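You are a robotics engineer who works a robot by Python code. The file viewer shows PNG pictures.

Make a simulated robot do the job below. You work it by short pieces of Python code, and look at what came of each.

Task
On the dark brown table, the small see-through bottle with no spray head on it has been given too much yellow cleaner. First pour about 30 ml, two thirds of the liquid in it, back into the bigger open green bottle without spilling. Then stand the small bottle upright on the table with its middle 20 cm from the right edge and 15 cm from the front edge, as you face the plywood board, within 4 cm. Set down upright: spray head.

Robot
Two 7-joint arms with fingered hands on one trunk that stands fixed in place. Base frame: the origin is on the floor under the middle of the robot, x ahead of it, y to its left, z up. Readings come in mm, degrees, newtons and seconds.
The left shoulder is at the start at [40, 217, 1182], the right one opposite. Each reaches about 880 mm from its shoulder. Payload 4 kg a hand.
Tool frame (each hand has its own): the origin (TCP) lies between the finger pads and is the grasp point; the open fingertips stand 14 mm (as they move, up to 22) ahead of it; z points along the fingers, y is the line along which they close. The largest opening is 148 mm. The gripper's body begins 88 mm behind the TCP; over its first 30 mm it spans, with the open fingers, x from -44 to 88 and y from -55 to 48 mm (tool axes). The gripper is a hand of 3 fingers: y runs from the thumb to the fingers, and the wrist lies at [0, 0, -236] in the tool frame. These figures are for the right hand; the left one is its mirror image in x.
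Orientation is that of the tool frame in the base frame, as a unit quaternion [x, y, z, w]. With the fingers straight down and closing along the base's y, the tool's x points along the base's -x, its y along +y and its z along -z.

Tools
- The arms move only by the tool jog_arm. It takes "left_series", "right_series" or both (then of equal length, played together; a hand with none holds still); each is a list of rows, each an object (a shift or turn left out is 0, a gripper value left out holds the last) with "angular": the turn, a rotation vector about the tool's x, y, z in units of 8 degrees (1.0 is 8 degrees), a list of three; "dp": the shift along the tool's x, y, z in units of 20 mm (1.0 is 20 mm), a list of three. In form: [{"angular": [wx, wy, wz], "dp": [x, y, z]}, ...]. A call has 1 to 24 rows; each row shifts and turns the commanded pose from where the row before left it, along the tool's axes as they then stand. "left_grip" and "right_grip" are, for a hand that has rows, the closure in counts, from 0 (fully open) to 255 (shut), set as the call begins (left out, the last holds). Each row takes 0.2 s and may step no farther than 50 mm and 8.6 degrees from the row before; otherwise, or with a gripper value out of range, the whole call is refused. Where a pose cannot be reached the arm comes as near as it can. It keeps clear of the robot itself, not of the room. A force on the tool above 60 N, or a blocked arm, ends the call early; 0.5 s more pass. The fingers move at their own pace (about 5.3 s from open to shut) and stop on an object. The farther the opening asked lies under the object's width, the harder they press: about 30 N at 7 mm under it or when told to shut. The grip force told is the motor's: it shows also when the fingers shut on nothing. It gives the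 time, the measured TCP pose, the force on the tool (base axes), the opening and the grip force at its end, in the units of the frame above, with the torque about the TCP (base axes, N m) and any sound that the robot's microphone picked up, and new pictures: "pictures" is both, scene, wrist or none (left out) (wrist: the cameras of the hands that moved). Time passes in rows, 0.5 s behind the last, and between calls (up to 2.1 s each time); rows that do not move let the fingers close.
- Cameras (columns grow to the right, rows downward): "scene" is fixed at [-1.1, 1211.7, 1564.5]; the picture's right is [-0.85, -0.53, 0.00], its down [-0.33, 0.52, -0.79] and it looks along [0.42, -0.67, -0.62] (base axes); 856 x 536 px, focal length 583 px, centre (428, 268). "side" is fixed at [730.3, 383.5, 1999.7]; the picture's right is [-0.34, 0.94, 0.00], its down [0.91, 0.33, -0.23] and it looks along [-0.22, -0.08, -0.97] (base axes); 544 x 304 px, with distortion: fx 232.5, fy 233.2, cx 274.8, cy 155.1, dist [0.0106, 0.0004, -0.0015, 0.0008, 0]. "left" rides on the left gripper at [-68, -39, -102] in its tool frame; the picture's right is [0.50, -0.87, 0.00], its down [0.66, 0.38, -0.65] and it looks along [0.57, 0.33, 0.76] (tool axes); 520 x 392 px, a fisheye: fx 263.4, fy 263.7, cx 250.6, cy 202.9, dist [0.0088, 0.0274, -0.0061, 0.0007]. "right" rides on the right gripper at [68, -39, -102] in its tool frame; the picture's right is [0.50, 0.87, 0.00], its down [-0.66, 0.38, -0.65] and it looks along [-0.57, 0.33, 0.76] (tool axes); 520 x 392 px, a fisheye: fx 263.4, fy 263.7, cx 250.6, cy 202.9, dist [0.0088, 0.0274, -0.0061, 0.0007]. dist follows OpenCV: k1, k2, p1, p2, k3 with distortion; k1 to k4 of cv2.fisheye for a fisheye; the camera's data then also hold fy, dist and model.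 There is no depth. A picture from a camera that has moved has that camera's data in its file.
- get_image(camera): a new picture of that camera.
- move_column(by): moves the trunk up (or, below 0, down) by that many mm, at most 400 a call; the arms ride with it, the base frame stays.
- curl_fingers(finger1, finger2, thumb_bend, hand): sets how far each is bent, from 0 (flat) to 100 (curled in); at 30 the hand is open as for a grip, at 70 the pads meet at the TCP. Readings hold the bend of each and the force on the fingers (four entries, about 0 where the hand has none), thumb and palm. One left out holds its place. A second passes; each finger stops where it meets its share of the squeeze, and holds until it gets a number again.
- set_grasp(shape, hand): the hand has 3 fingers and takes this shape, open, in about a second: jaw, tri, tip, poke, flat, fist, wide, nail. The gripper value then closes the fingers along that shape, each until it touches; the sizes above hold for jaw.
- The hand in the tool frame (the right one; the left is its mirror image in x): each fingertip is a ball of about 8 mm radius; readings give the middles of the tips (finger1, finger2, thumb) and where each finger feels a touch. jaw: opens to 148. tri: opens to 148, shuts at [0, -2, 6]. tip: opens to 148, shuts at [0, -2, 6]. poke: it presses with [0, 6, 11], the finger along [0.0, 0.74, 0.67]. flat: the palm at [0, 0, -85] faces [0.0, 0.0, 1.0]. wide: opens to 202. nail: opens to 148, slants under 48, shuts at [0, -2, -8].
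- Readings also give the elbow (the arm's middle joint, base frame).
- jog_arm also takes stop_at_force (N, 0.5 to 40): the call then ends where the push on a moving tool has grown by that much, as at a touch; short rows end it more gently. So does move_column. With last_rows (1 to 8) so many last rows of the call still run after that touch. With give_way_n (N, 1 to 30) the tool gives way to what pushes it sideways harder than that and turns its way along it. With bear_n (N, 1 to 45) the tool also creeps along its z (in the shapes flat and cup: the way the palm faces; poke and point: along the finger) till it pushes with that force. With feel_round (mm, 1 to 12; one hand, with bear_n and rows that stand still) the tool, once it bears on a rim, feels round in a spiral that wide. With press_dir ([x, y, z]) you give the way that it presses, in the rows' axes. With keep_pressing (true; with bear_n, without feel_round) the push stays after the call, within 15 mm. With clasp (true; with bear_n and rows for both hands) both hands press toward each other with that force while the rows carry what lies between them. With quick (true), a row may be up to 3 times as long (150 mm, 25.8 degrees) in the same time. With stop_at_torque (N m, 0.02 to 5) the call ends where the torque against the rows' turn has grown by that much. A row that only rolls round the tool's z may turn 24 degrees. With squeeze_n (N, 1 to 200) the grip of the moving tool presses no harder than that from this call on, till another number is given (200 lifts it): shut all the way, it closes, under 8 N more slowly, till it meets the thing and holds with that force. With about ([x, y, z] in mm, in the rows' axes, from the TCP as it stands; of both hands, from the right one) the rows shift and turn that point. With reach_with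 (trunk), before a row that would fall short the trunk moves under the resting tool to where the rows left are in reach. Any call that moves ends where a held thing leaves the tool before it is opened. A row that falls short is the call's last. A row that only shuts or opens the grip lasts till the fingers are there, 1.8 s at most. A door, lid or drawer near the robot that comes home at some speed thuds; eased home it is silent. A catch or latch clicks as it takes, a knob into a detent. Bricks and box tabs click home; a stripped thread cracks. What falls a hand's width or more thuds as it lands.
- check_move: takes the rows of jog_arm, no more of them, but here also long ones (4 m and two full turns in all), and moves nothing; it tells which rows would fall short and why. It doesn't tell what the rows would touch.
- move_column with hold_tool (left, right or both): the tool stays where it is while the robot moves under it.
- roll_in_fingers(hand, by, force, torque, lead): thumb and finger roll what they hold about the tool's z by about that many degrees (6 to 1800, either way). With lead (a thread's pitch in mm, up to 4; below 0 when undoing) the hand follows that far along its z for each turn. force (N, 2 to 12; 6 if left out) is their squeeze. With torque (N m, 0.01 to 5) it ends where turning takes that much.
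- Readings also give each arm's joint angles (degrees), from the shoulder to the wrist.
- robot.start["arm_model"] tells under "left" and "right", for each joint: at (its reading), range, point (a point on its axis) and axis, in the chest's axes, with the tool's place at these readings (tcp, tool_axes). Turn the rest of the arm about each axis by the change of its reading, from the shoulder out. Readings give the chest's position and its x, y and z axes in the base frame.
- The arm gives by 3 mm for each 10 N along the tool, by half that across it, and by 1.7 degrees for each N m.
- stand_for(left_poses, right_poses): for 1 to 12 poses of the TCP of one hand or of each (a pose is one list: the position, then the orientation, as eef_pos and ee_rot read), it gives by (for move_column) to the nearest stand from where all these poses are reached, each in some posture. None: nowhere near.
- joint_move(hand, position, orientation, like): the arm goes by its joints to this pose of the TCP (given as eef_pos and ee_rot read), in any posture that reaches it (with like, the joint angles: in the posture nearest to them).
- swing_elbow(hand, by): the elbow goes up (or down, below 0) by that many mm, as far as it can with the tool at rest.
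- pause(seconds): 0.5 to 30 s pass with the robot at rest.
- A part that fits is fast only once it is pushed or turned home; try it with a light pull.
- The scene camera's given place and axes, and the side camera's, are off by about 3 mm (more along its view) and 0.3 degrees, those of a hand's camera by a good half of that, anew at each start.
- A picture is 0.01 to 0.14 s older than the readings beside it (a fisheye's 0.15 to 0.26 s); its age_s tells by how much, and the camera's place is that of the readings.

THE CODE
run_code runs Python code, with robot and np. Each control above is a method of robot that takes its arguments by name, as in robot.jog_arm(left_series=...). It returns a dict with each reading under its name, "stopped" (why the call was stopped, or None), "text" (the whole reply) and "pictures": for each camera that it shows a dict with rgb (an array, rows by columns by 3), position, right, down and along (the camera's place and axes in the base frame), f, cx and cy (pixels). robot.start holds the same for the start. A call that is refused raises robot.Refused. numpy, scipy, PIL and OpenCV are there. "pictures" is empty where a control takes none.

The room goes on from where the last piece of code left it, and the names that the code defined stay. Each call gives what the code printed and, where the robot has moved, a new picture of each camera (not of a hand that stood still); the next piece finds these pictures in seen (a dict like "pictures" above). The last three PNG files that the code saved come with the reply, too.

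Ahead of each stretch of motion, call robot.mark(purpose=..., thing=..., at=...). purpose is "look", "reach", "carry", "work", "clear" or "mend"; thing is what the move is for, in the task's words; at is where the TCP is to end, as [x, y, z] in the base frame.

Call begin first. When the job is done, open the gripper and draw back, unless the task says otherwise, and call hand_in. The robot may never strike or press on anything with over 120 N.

Request:
begin()

```text
The code runs in /workdir/runs/start0.
clock: 0.0
left_eef_pos: [163.2, 587.6, 1181.4]
left_ee_rot: [0.0, 1.0, -0.001, -0.001]
left_force: [-0.2, 0.4, -0.5]
left_torque: [-0.01, -0.01, -0.01]
left_gripper_width: 147.7
left_gripper_force: 0.1
left_shape: jaw
left_bend: [30.0, 30.0, 30.0]
left_finger forces: [0.1, 0.0, 0.1, 0.0, 0.0, 0.1]
left_fingertips: [[-70.1, 41.4, 5.8], [71.3, 41.2, 6.5], [0.2, -81.7, 5.5]]
left_joint angles: [121.9, 19.2, 63.2, 102.3, 16.9, 119.4, 98.8]
left_elbow: [318.1, 363.0, 1371.7]
right_eef_pos: [452.2, 27.3, 1147.9]
right_ee_rot: [0.0, 1.0, 0.0, -0.001]
right_force: [0.1, -0.2, -0.1]
right_torque: [0.01, 0.01, 0.0]
right_gripper_width: 147.8
right_gripper_force: 0.1
right_shape: jaw
right_bend: [30.0, 30.0, 30.0]
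right_finger forces: [0.1, 0.0, 0.0, 0.1, 0.1, 0.0]
right_fingertips: [[71.2, 41.3, 6.2], [-71.1, 41.2, 6.7], [0.6, -81.6, 5.6]]
right_joint angles: [113.2, 8.2, -84.8, 85.9, -110.6, 123.7, 127.6]
right_elbow: [374.0, -240.8, 1329.4]
trunk travel left (down, up): [-353.0, 153.0]
chest position: [4.5, 1.7, 1180.9]
chest axes: [[1.0, 0.0, -0.0041], [0.0, 1.0, -0.0018], [0.0041, 0.0018, 1.0]]
at 0 s; pictures: scene, right, left, side
```

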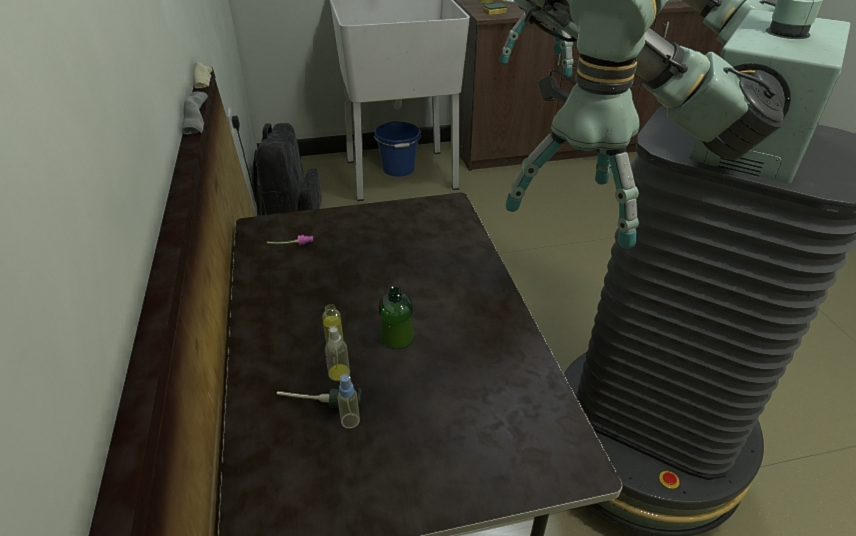

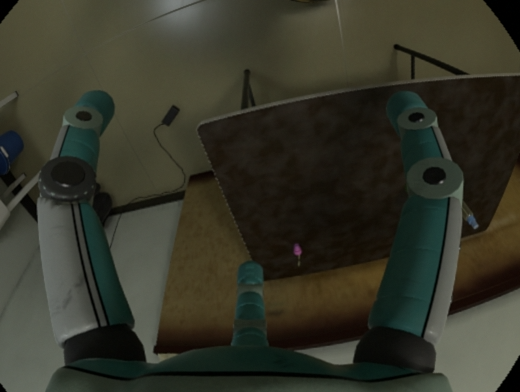

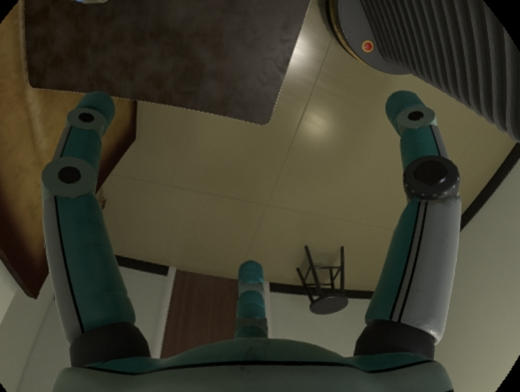

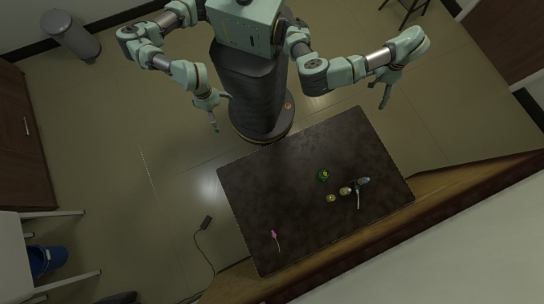

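```python
import cv2, json
from PIL import Image
s=robot.start
print(s.keys())
for k,p in s['pictures'].items():
    print(k,{a:(b if a!='rgb' else b.shape) for a,b in p.items()})
print(json.dumps(s['arm_model'],default=lambda o:o.tolist()))
def crop(img,box,sc,name):
    x0,y0,x1,y1=box
    c=cv2.resize(img[y0:y1,x0:x1],None,fx=sc,fy=sc,interpolation=cv2.INTER_CUBIC)
    Image.fromarray(c).save(name)
P=s['pictures']
crop(P['scene']['rgb'],(260,270,440,440),6,'a.png')
crop(P['side']['rgb'],(200,90,430,290),5,'b.png')
crop(P['scene']['rgb'],(250,215,340,265),10,'c.png')
```

```text
dict_keys(['stopped', 'text', 'clock', 'left_eef_pos', 'left_ee_rot', 'left_force', 'left_torque', 'left_gripper_width', 'left_gripper_force', 'left_shape', 'left_bend', 'left_finger forces', 'left_fingertips', 'left_joint angles', 'left_elbow', 'right_eef_pos', 'right_ee_rot', 'right_force', 'right_torque', 'right_gripper_width', 'right_gripper_force', 'right_shape', 'right_bend', 'right_finger forces', 'right_fingertips', 'right_joint angles', 'right_elbow', 'trunk travel left (down, up)', 'chest position', 'chest axes', 'pictures', 'arm_model'])
scene {'position': array([-1.1000e+00,  1.2117e+03,  1.5645e+03]), 'right': array([-0.847 , -0.5315,  0.    ]), 'down': array([-0.3286,  0.5237, -0.786 ]), 'along': array([ 0.4178, -0.6657, -0.6183]), 'f': 582.9, 'cx': 428.0, 'cy': 268.0, 'age_s': 0.079, 'rgb': (536, 856, 3)}
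right {'position': array([ 383.7,  -13.1, 1251.1]), 'right': array([-0.4994,  0.8664,  0.0009]), 'down': array([0.6579, 0.3786, 0.651 ]), 'along': array([ 0.5637,  0.3257, -0.7591]), 'f': 263.4, 'cx': 250.6, 'cy': 202.9, 'fy': 263.7, 'dist': array([ 0.0088,  0.0274, -0.0061,  0.0007]), 'model': 'fisheye', 'age_s': 0.191, 'rgb': (392, 520, 3)}
left {'position': array([ 232.1,  549.4, 1282.3]), 'right': array([-0.4994, -0.8664,  0.0009]), 'down': array([-0.6548,  0.378 ,  0.6545]), 'along': array([-0.5673,  0.3263, -0.7561]), 'f': 263.4, 'cx': 250.6, 'cy': 202.9, 'fy': 263.7, 'dist': array([ 0.0088,  0.0274, -0.0061,  0.0007]), 'model': 'fisheye', 'age_s': 0.189, 'rgb': (392, 520, 3)}
side {'position': array([ 730.3,  383.5, 1999.7]), 'right': array([-0.3406,  0.9402,  0.    ]), 'down': array([ 0.914 ,  0.3311, -0.2345]), 'along': array([-0.2205, -0.0799, -0.9721]), 'f': 232.5, 'cx': 274.8, 'cy': 155.1, 'fy': 233.2, 'dist': array([ 0.0106,  0.0004, -0.0015,  0.0008,  0.    ]), 'model': 'radial', 'age_s': 0.053, 'rgb': (304, 544, 3)}
{"left": {"at": [121.92, 19.15, 63.21, 102.32, 16.93, 119.35, 98.85], "range": [[-66.0, 170.0], [-23.0, 147.0], [-147.0, 147.0], [2.0, 144.0], [-164.0, 164.0], [-164.0, 164.0], [-172.0, 172.0]], "point": [[35.2, 144.3, 1.2], [35.2, 214.5, 1.3], [122.9, 250.3, 56.5], [312.7, 359.3, 192.0], [275.5, 441.3, 218.4], [153.2, 583.7, 240.1], [153.6, 583.8, 185.1]], "axis": [[0.0, -1.0, -0.0018], [-0.5321, -0.0015, 0.8467], [-0.7998, -0.3272, -0.5032], [-0.3498, -0.4273, 0.8337], [0.6473, -0.7536, -0.1147], [-0.1368, -0.8569, 0.4971], [-0.0071, -0.0025, 1.0]], "slides": [false, false, false, false, false, false, false], "tcp": [154.9, 584.3, 4.4], "tool_axes": [[-1.0, 0.0001, -0.0071], [0.0001, 1.0, 0.0025], [0.0071, 0.0025, -1.0]]}, "right": {"at": [113.2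, 8.18, -84.76, 85.89, -110.57, 123.68, 127.63], "range": [[-66.0, 170.0], [-23.0, 147.0], [-147.0, 147.0], [2.0, 144.0], [-164.0, 164.0], [-164.0, 164.0], [-172.0, 172.0]], "point": [[35.2, -148.5, 0.7], [35.2, -218.6, 0.6], [134.7, -234.3, 43.7], [369.7, -241.2, 148.5], [410.9, -161.2, 175.1], [440.8, 22.5, 207.1], [441.2, 22.7, 152.1]], "axis": [[0.0, -1.0, -0.0018], [0.3976, 0.0016, -0.9176], [0.9082, -0.143, 0.3933], [-0.4079, -0.092, 0.9084], [0.1585, 0.9727, 0.1697], [-0.5256, 0.6874, -0.5013], [0.0062, 0.0032, -1.0]], "slides": [false, false, false, false, false, false, false], "tcp": [442.3, 23.3, -28.5], "tool_axes": [[-1.0, 0.0, -0.0062], [0.0, 1.0, 0.0032], [0.0062, 0.0032, -1.0]]}}
at 0 s; pictures: a.png, b.png, c.png
```

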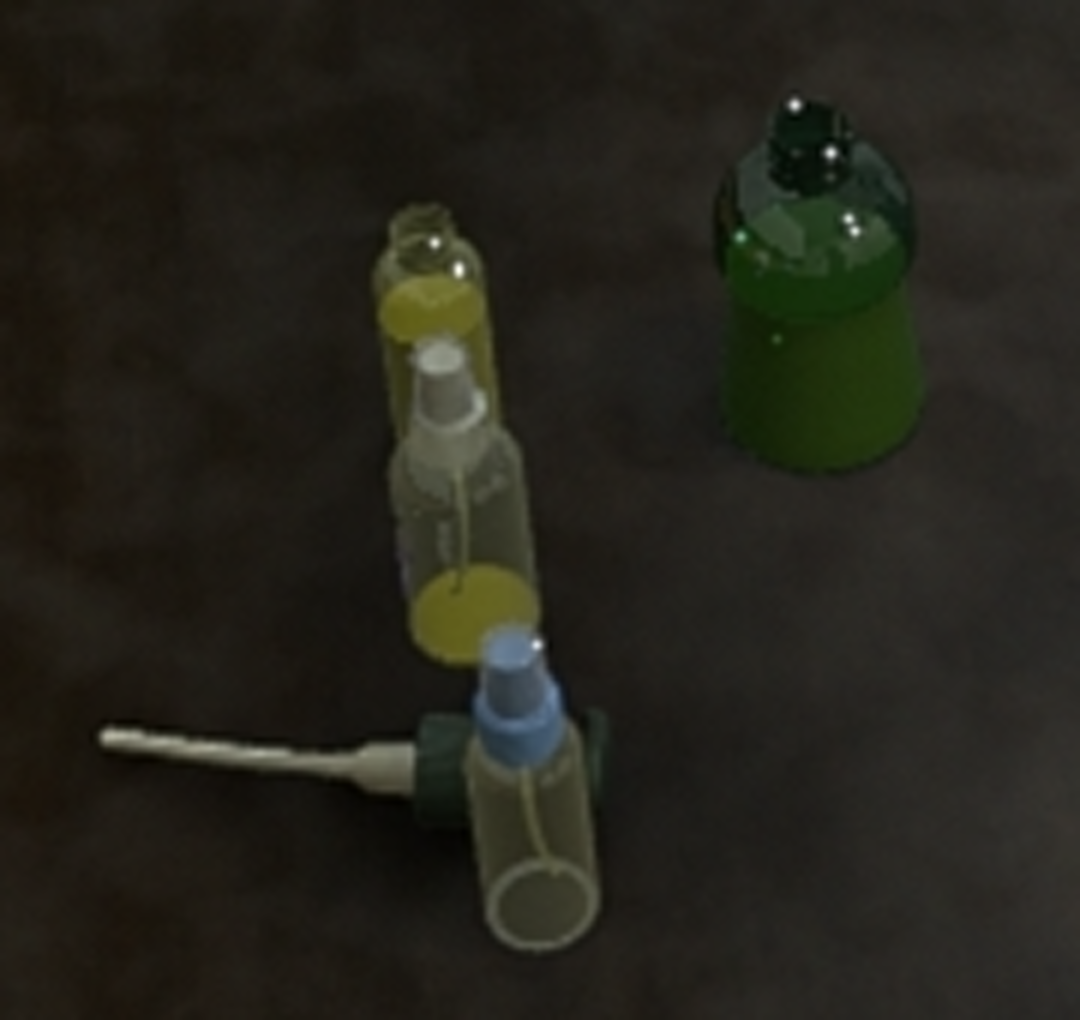

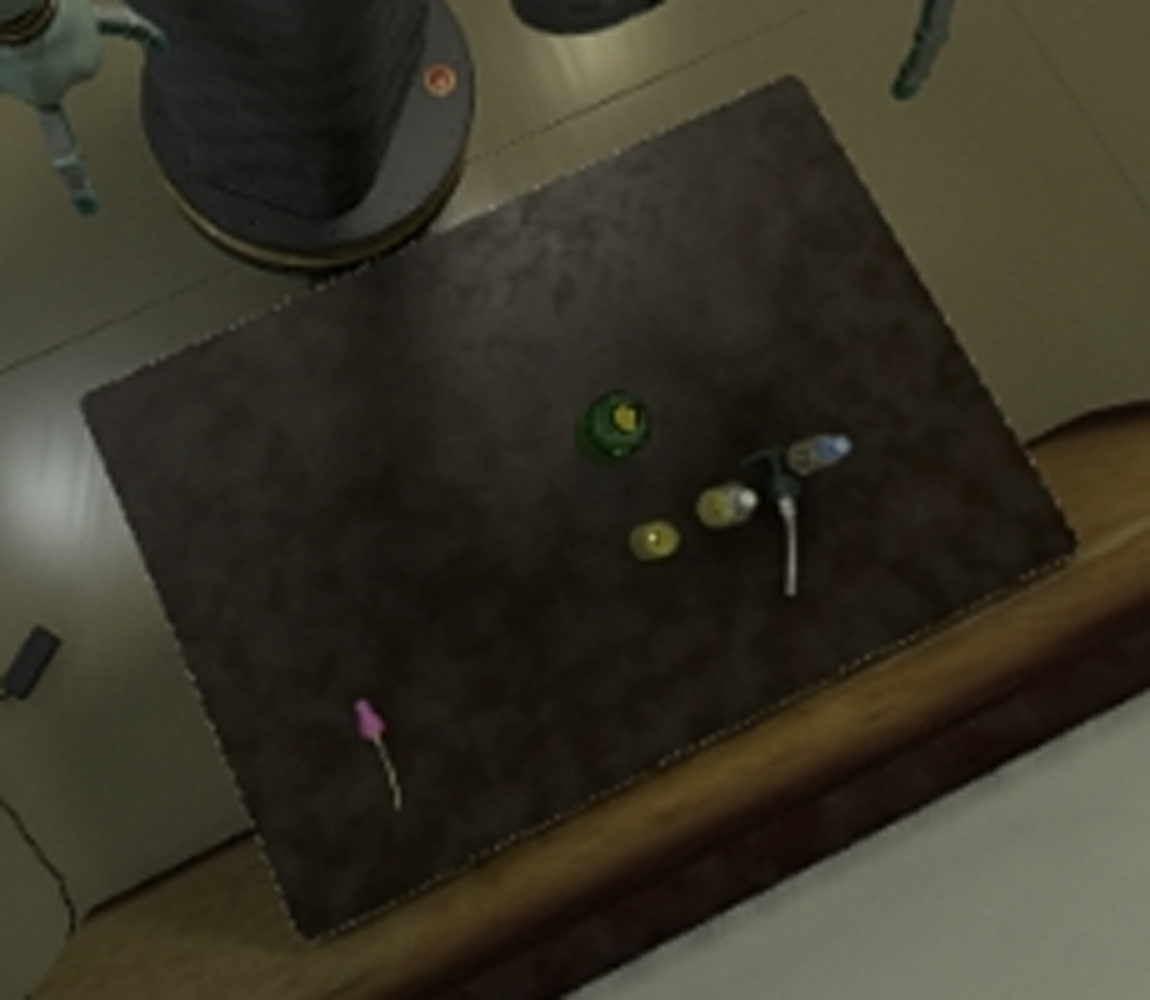

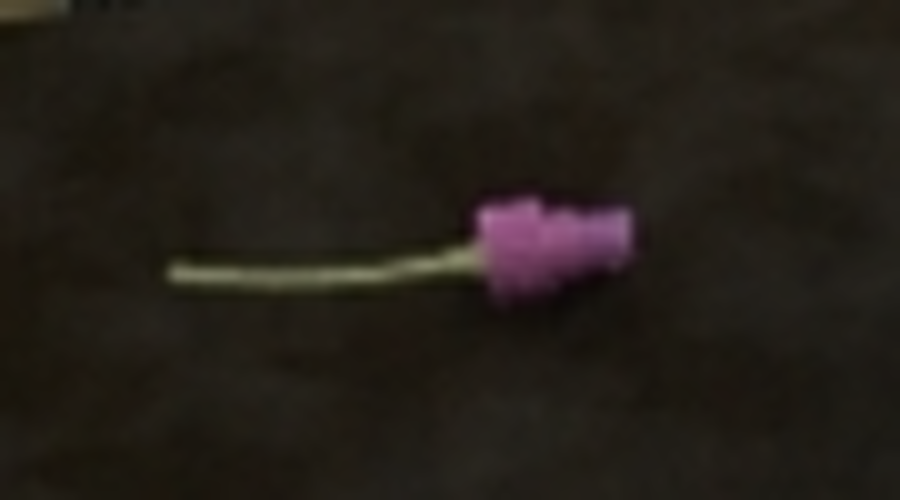

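```python
from scipy.spatial.transform import Rotation as Rot
from scipy.optimize import least_squares
def K(c): return np.array([[c['f'],0,c['cx']],[0,c.get('fy',c['f']),c['cy']],[0,0,1.]])
def Rc(c):
    M=np.array([c['right'],c['down'],c['along']]).T
    u,_,vt=np.linalg.svd(M); return u@vt
def ray(c,uv):
    p=np.array(uv,float).reshape(1,1,2)
    m=c.get('model')
    if m=='fisheye': q=cv2.fisheye.undistortPoints(p,K(c),np.array(c['dist'],float))
    elif m=='radial': q=cv2.undistortPoints(p,K(c),np.array(c['dist'],float))
    else: q=cv2.undistortPoints(p,K(c),None)
    d=Rc(c)@np.array([q[0,0,0],q[0,0,1],1]); return np.array(c['position'],float),d/np.linalg.norm(d)
def proj(c,X):
    X=np.atleast_2d(np.array(X,float)); Y=(X-c['position'])@Rc(c)
    m=c.get('model'); k=K(c)
    if m=='fisheye':
        r=np.hypot(Y[:,0],Y[:,1]); th=np.arctan2(r,Y[:,2]); d=c['dist']
        td=th*(1+d[0]*th**2+d[1]*th**4+d[2]*th**6+d[3]*th**8)
        return np.c_[k[0,0]*td*Y[:,0]/r+k[0,2],k[1,1]*td*Y[:,1]/r+k[1,2]]
    q,_=cv2.projectPoints(Y,np.zeros(3),np.zeros(3),k,np.array(c['dist'],float) if m=='radial' else None)
    return q[:,0]
def tri(obs):
    A=np.zeros((3,3));b=np.zeros(3);rs=[ray(c,uv) for c,uv in obs]
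    for o,d in rs:
        M=np.eye(3)-np.outer(d,d);A+=M;b+=M@o
    X=np.linalg.solve(A,b)
    return X.round(1),[round(float(np.linalg.norm(np.cross(X-o,d))),1) for o,d in rs]
def onz(c,uv,z):
    o,d=ray(c,uv); return (o+d*(z-o[2])/d[2]).round(1)
S,D,R0,L0=P['scene'],P['side'],P['right'],P['left']
def un(box,sc,u,v): return (box[0]+(u+.5)/sc-.5, box[1]+(v+.5)/sc-.5)
a=lambda u,v:un((260,270),6,u,v); b=lambda u,v:un((200,90),5,u,v)
print('FR',tri([(S,(466,193)),(D,b(78,398)),(R0,(196,125))]))
print('FL',tri([(S,(624,490)),(D,b(795,70)),(L0,(269,126))]))
print('BR',tri([(S,(235,219)),(D,b(305,945))]))
print('BL',tri([(D,b(1082,550)),(L0,(28,86))]))
print('green mouth',tri([(S,a(810,122)),(D,b(625,415))]))
print('small mouth',tri([(S,a(421,222)),(D,b(660,540))]))
print('white top',tri([(S,a(440,355)),(D,b(748,498))]))
print('blue top',tri([(S,a(510,645)),(D,b(842,444))]))
print('pink',tri([(S,(304,239)),(D,b(370,722)),(R0,(297,250))]))
ims=[robot.get_image(camera='scene') for _ in range(2)]
print(ims[0].keys())
```

```text
FR (array([6.329e+02, 4.000e-01, 7.477e+02]), [4.6, 1.8, 3.8])
FL (array([  1.9, 635.2, 751.2]), [5.6, 8.0, 3.7])
BR (array([1055.4,  429.5,  757.6]), [4.4, 4.4])
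BL (array([ 425.4, 1051. ,  764. ]), [2.4, 2.4])
green mouth (array([478.7, 552.8, 874.8]), [5.0, 5.0])
small mouth (array([576.8, 625.6, 842. ]), [3.8, 3.8])
white top (array([513.6, 688.4, 869.4]), [4.2, 4.2])
blue top (array([431.3, 760.8, 866.7]), [4.0, 4.0])
pink (array([840.8, 413.3, 762.7]), [6.1, 4.5, 4.9])
dict_keys(['stopped', 'text', 'taken', 'pictures'])
at 0 s; pictures: none, as the robot has not moved
```

```python
def avg(cam,n=12):
    acc=None
    for i in range(n):
        p=robot.get_image(camera=cam)['pictures'][cam]
        acc=p['rgb'].astype(float) if acc is None else acc+p['rgb']
    p=dict(p); p['f32']=(acc/n).astype(np.float32); p['rgb']=np.clip(acc/n,0,255).astype(np.uint8); return p
print(np.abs(ims[0]['pictures']['scene']['rgb'].astype(float)-ims[1]['pictures']['scene']['rgb']).mean())
S=avg('scene');D=avg('side');L0=avg('left',4);R0=avg('right',4)
def crop(p,box,sc,name,g=0.7,pts=None):
    img=p['f32'] if 'f32' in p else p['rgb'].astype(np.float32)
    x0,y0,x1,y1=box
    c=cv2.resize(img[y0:y1,x0:x1],None,fx=sc,fy=sc,interpolation=cv2.INTER_CUBIC)
    c=np.ascontiguousarray((255*(np.clip(c,0,255)/255)**g).astype(np.uint8))
    if pts is not None:
        for u,v in pts:
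            cv2.circle(c,(int(round((u-x0+.5)*sc-.5)),int(round((v-y0+.5)*sc-.5))),1,(255,0,0),-1)
    Image.fromarray(c).save(name)
crop(S,(480,30,680,260),5,'a.png')
crop(S,(310,275,425,390),10,'b.png',0.6)
crop(D,(305,160,380,215),14,'c.png',0.6)
```

```text
0.815770010926675
at 0 s; pictures: a.png, b.png, c.png
```

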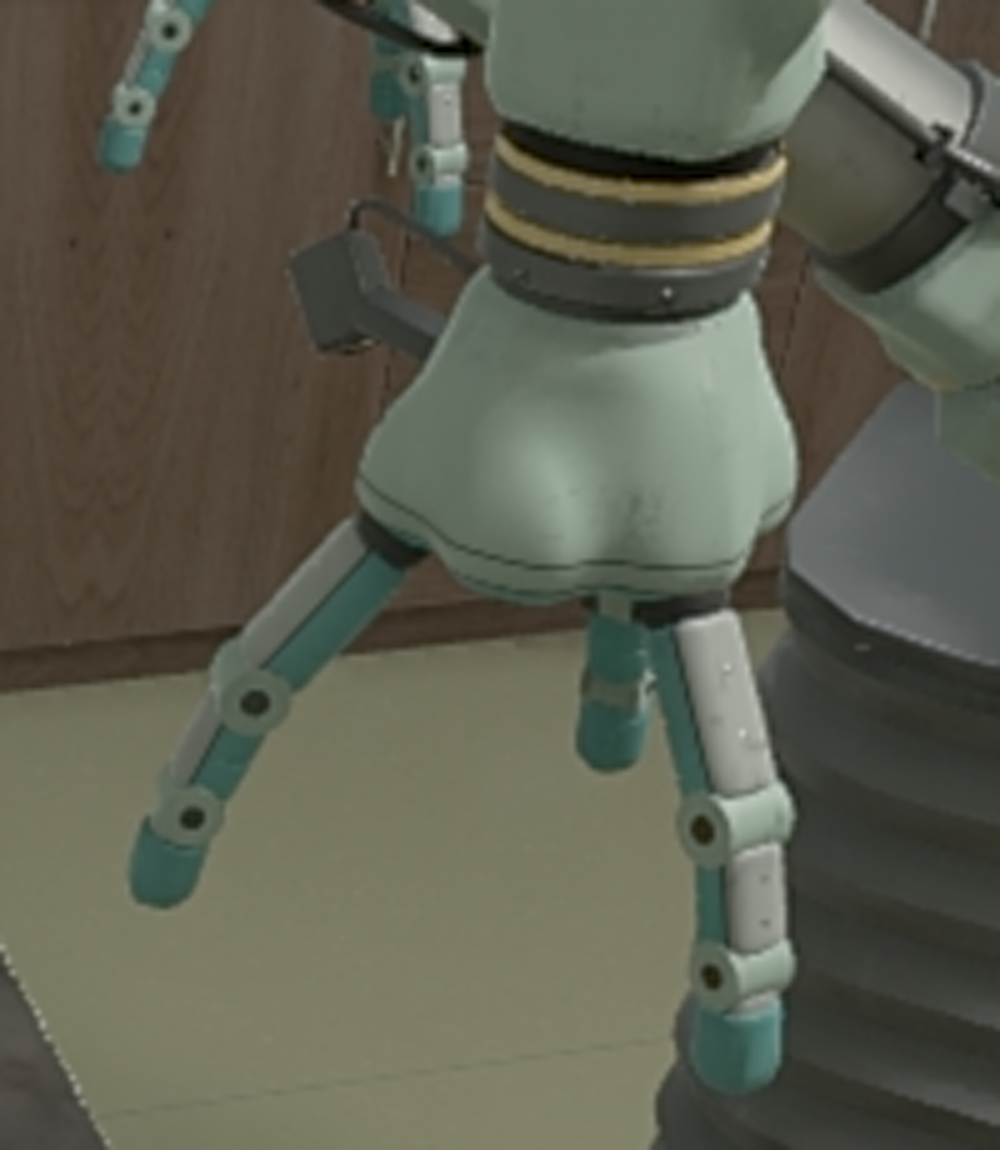

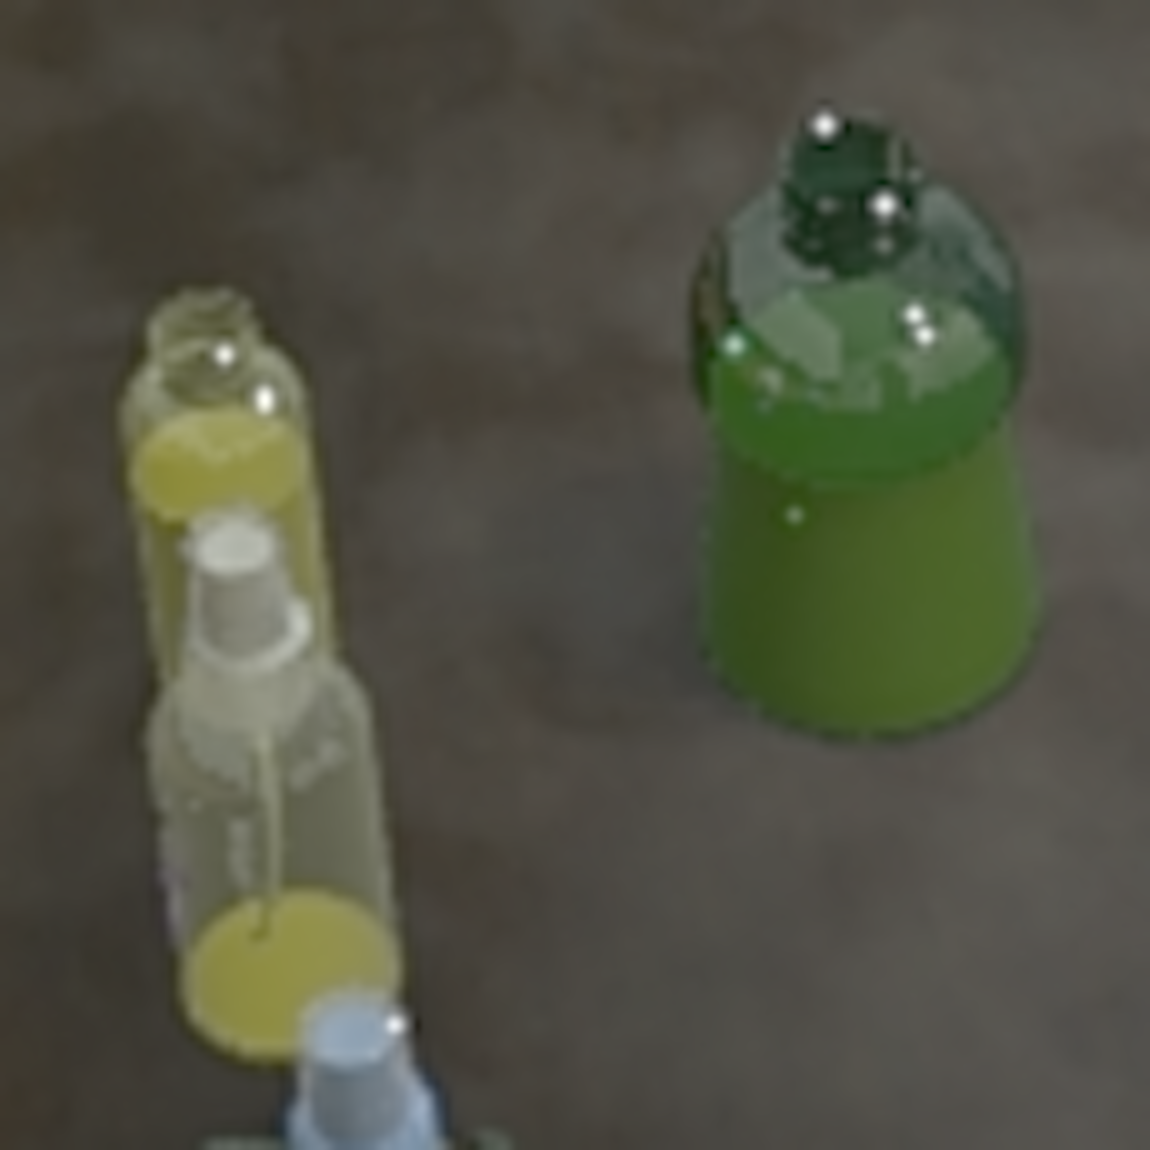

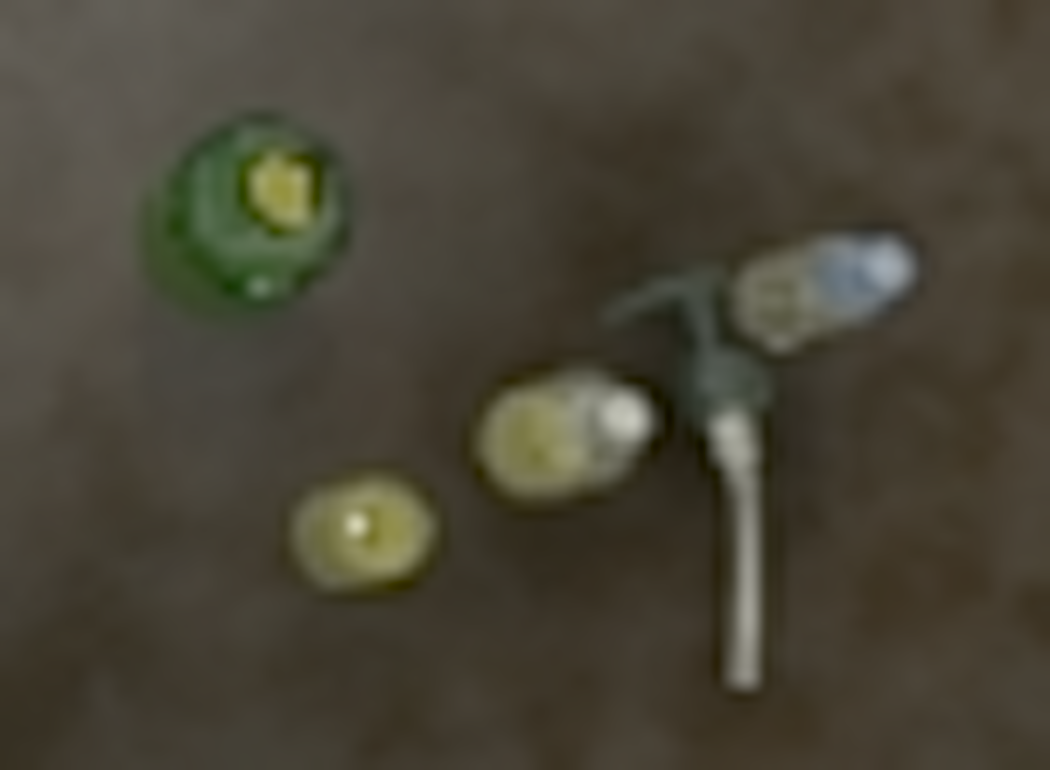

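```python
from scipy.ndimage import map_coordinates, gaussian_filter1d
def pose(r,h='left'): return np.array(r[h+'_eef_pos'],float),Rot.from_quat(r[h+'_ee_rot']).as_matrix()
def tipsW(r,h='left'):
    p,R=pose(r,h); return p+np.array(r[h+'_fingertips'])@R.T
def tcorn(t):
    x,y,yaw,W,Dp,z=t; v=np.array([np.cos(yaw),np.sin(yaw),0]);u=np.array([-v[1],v[0],0]);o=np.array([x,y,z])
    return np.array([o,o+W*u,o+W*u+Dp*v,o+Dp*v])
t0=np.array([634,0,np.radians(45),900,600,750.])
def edgepts(t,n=60):
    C=tcorn(t); return [np.linspace(C[i],C[(i+1)%4],n)[2:-2] for i in range(4)]
E=np.vstack(edgepts(t0))
tp=np.vstack([tipsW(s,'left'),tipsW(s,'right')])
print(proj(S,tp).round(1),proj(D,tp).round(1))
crop(S,(200,20,680,536),3,'a.png',pts=proj(S,np.vstack([E,tp])))
crop(D,(190,70,430,290),6,'b.png',pts=proj(D,np.vstack([E,tp])))
crop(L0,(0,0,520,392),3,'c.png',pts=proj(L0,np.vstack([E,tp[:3]])))
```

```text
[[517.2 206.7]
 [629.7 242.1]
 [604.8 179.5]
 [568.   74.7]
 [504.7  62.3]
 [558.5  51.6]] [[379.6 107.8]
 [388.4  76.5]
 [353.4  82.2]
 [230.8  99.6]
 [216.8 131.3]
 [195.5 105.1]]
at 0 s; pictures: a.png, b.png, c.png
```

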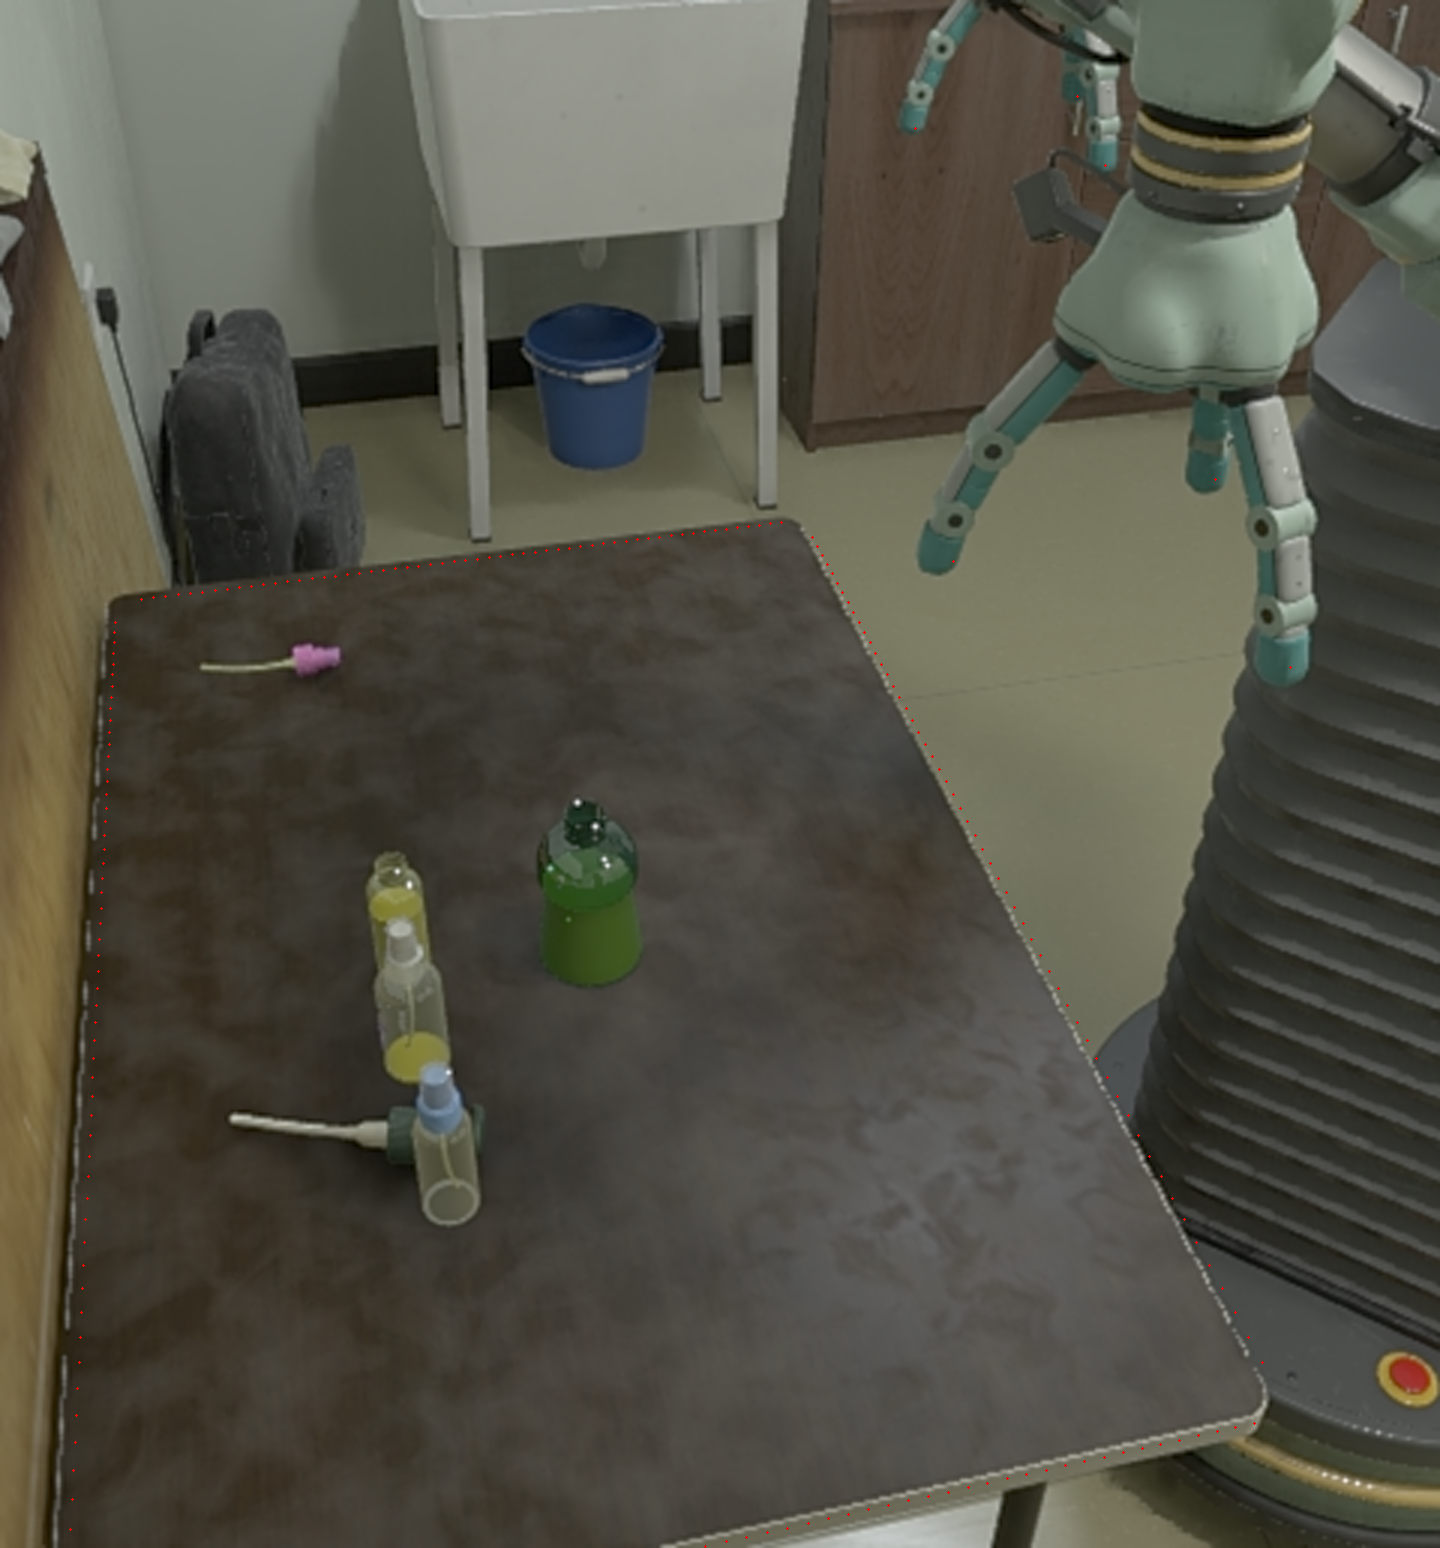

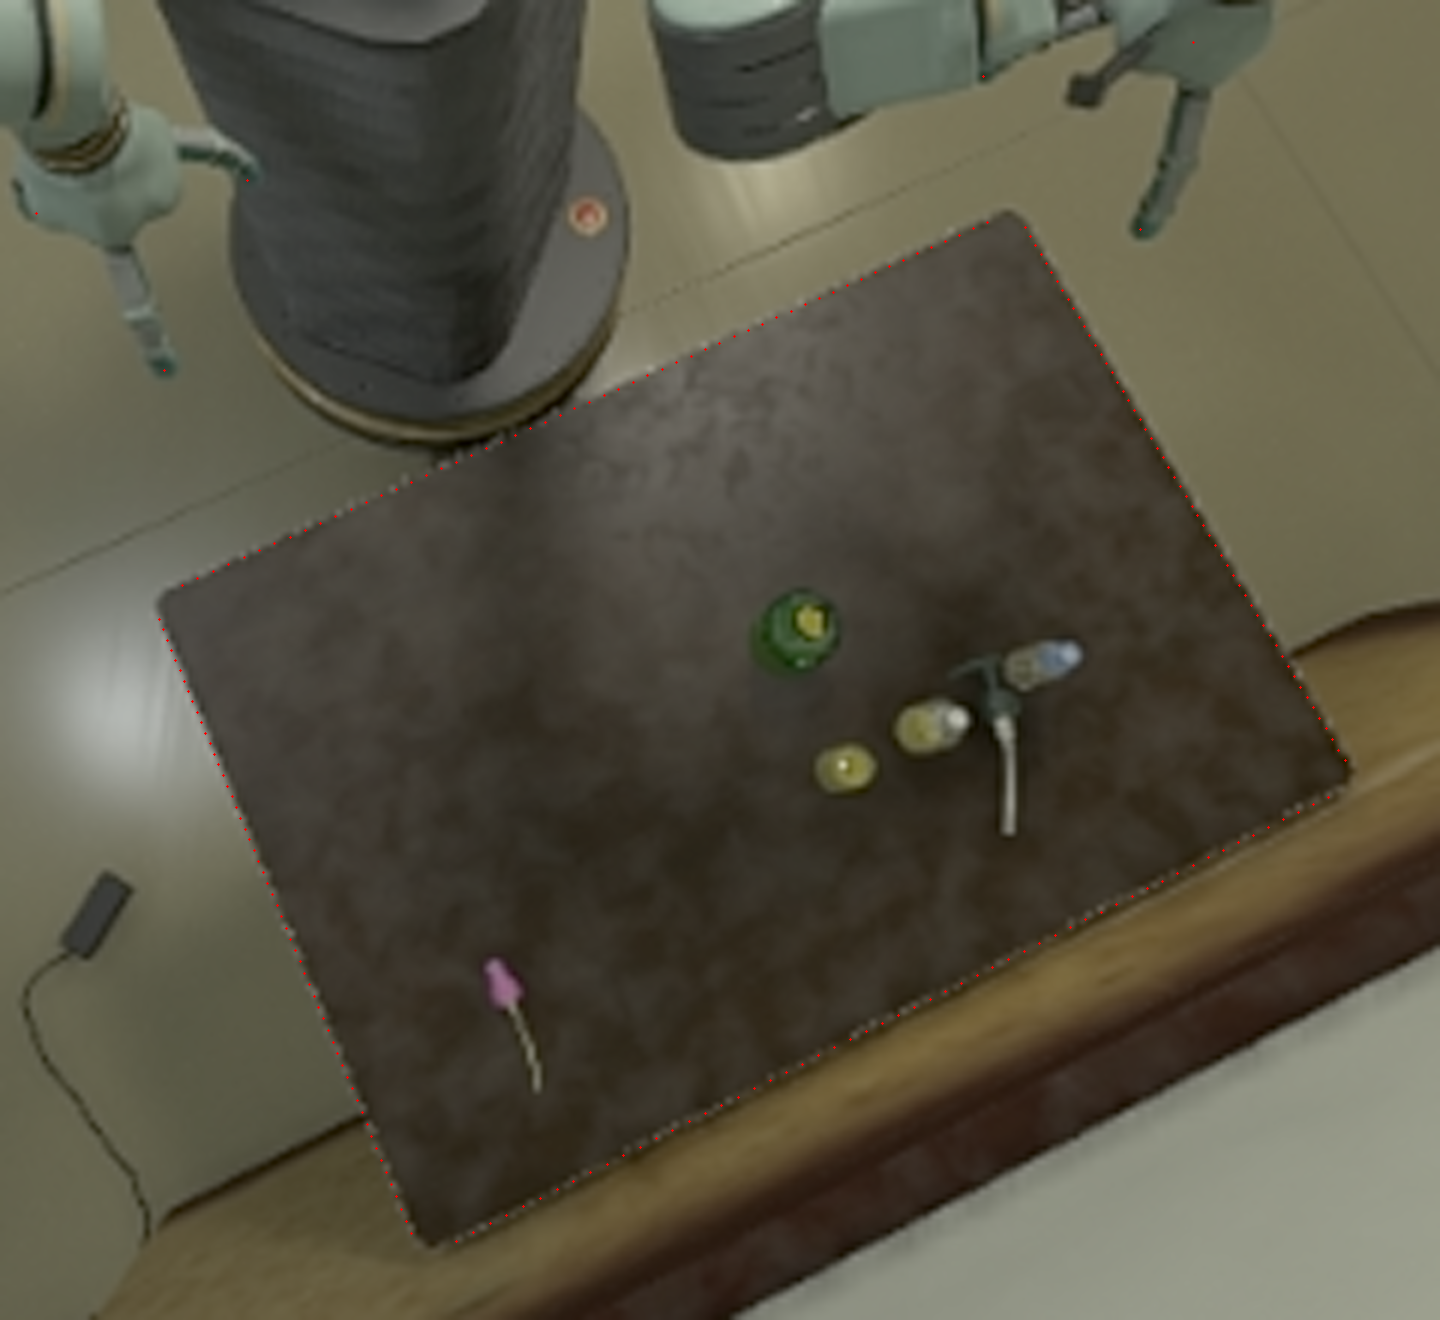

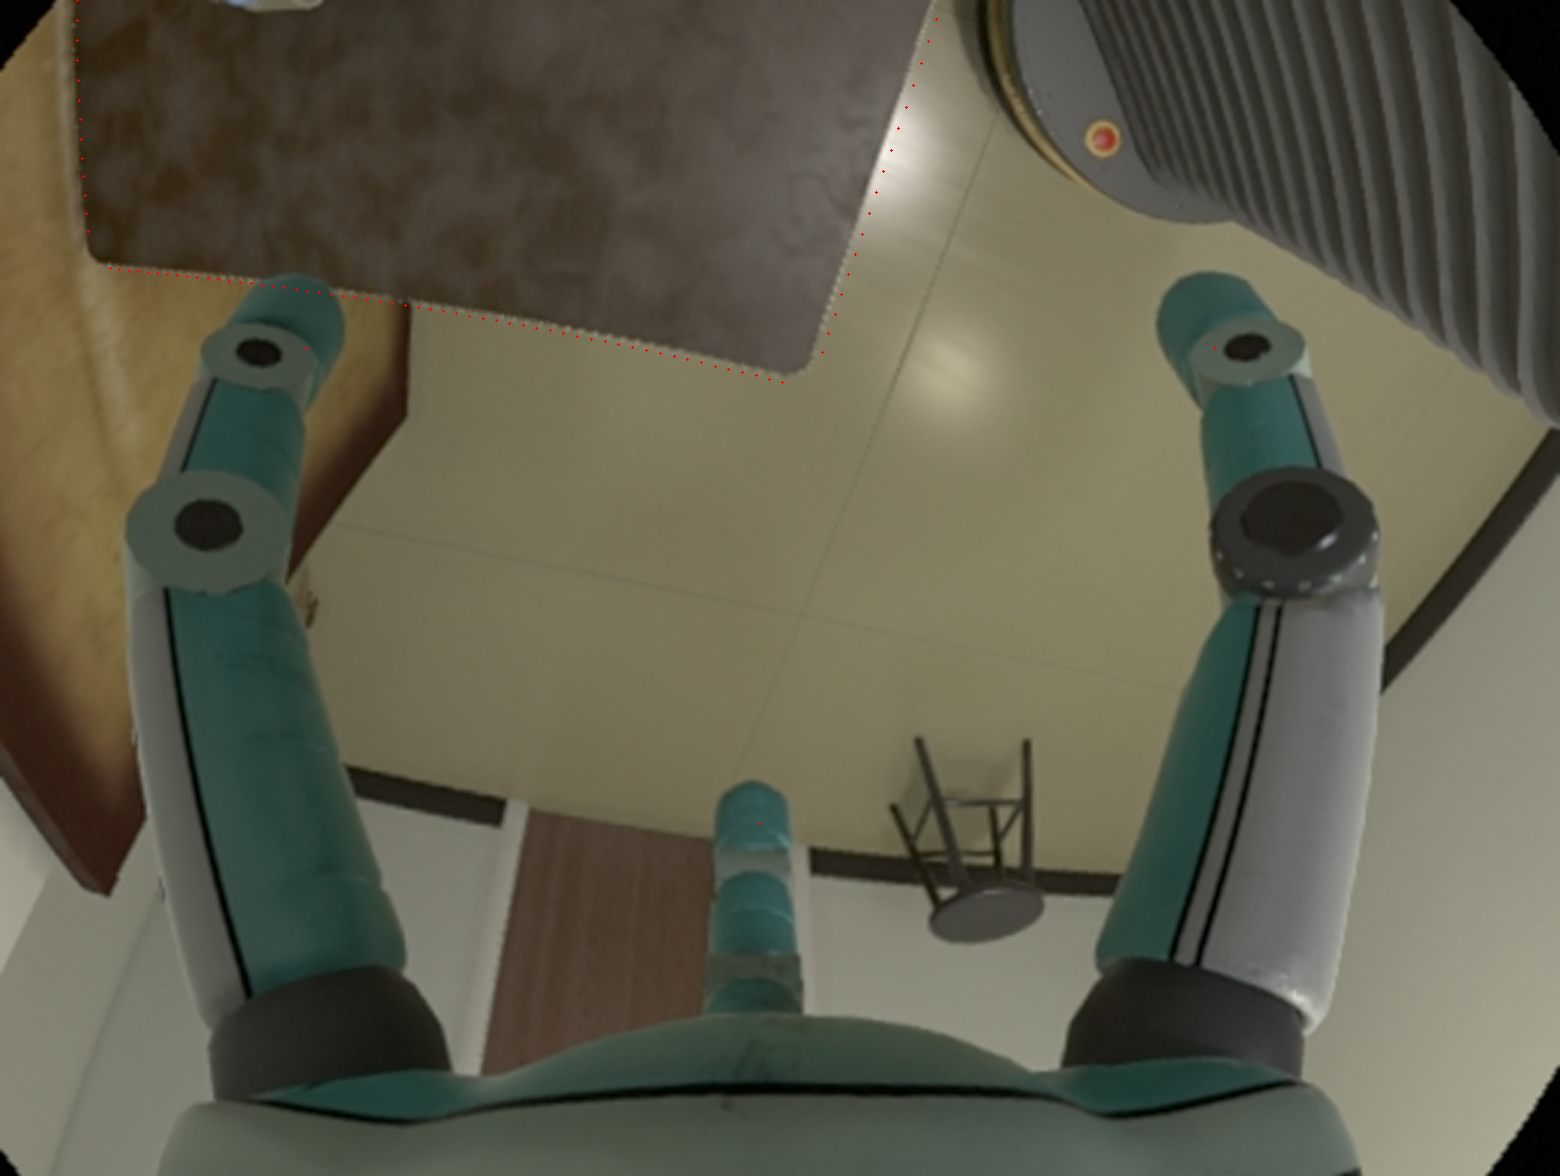

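```python
p0,Rt0=pose(s)
def ray_tool(c,uv,p,R):
    o,d=ray(c,uv); return R.T@(o-p),R.T@d
for nm,ang,pts in (('f1',150,[(208,523),(258,352)]),('th',-90,[(1293,517),(1247,347)])):
    e=np.array([np.cos(np.radians(ang)),np.sin(np.radians(ang)),0]); n=np.cross([0,0,1],e)
    for u,v in pts:
        o,d=ray_tool(L0,un((0,0),3,u,v),p0,Rt0); sg=np.sign(o@n)
        X=o+d*(sg*10-o@n)/(d@n); print(nm,round(X@e,1),round(X[2],1))
AM=s['arm_model']['left']
def fk(q,M=AM):
    R=np.eye(3);t=np.zeros(3);pts=[]
    for i in range(7):
        pt=np.array(M['point'][i]);ax=np.array(M['axis'][i]);ax=ax/np.linalg.norm(ax)
        pts.append(R@pt+t)
        Ri=Rot.from_rotvec(ax*np.radians(q[i]-M['at'][i])).as_matrix()
        t=R@(pt-Ri@pt)+t;R=R@Ri
    return R@np.array(M['tcp'])+t,R@np.array(M['tool_axes']).T,np.array(pts)
lo,hi=np.array(AM['range']).T
def ik(p,R,cz,q0,w=0.02):
    c=np.array([4.5,1.7,cz])
    def f(q):
        P_,R_,_=fk(q); return np.r_[P_+c-p,300*Rot.from_matrix(R_@R.T).as_rotvec(),w*(q-q0)]
    r=least_squares(f,np.clip(q0,lo+1,hi-1),bounds=(lo,hi)); return r.x,np.linalg.norm(r.fun[:6]),fk(r.x)[2]+c
def Rside(head,pitch):
    h,b_=np.radians(head),np.radians(pitch)
    z=np.array([np.cos(h)*np.cos(b_),np.sin(h)*np.cos(b_),-np.sin(b_)]); y=np.array([-np.sin(h),np.cos(h),0])
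    return np.c_[np.cross(y,z),y,z]
print(fk(AM['at'])[:2], Rt0)
small=np.array([577,626,750.]); green=np.array([479,553,875.])
def interp(pa,Ra,pb,Rb,n):
    rv=Rot.from_matrix(Ra.T@Rb).as_rotvec()
    return [(pa+(pb-pa)*k/n,Ra@Rot.from_rotvec(rv*k/n).as_matrix()) for k in range(1,n+1)]
for cz in (1000,940):
  for head in (90,100):
    Rg=Rside(head,18); pg=small+[0,0,42]+13*Rg[:,1]
    q=np.array(AM['at']); mx=0
    for p,R in interp(p0+[0,0,cz-1181],Rt0,pg,Rg,20):
        q,e,J=ik(p,R,cz,q); mx=max(mx,e)
    print(cz,head,np.degrees(Rot.from_matrix(Rt0.T@Rg).magnitude()).round(),q.round(),round(e,1),round(mx,1),J[3].round(),J[5].round())
    print(robot.stand_for(left_poses=[list(pg)+list(Rot.from_matrix(Rg).as_quat())])['text'])
```

```text
f1 68.1 -46.6
f1 79.4 -16.3
th 66.8 -44.3
th 78.8 -13.0
(array([154.9, 584.3,   4.4]), array([[-1.0e+00,  1.0e-04,  7.1e-03],
       [ 1.0e-04,  1.0e+00,  2.5e-03],
       [-7.1e-03,  2.5e-03, -1.0e+00]])) [[-9.999980e-01 -1.999996e-06 -1.999996e-03]
 [ 1.999996e-06  9.999980e-01 -1.999996e-03]
 [ 1.999996e-03 -1.999996e-03 -9.999960e-01]]
1000 90 110.0 [ 51.  13.  31. 125.  57. 164. 172.] 288.4 288.4 [332. 314. 803.] [ 339.  405. 1067.]
by: -300.0
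1000 100 117.0 [ 52.  13.  27. 124.  48. 164. 172.] 312.5 312.5 [335. 310. 805.] [ 352.  391. 1072.]
by: -300.0
940 90 110.0 [ 55.  15.  26. 123.  54. 164. 172.] 265.8 265.8 [344. 321. 766.] [ 348.  395. 1035.]
by: -300.0
940 100 117.0 [ 56.  14.  22. 121.  45. 164. 172.] 290.2 290.2 [346. 318. 768.] [ 361.  381. 1039.]
by: -300.0
at 0 s; pictures: scene, side
```

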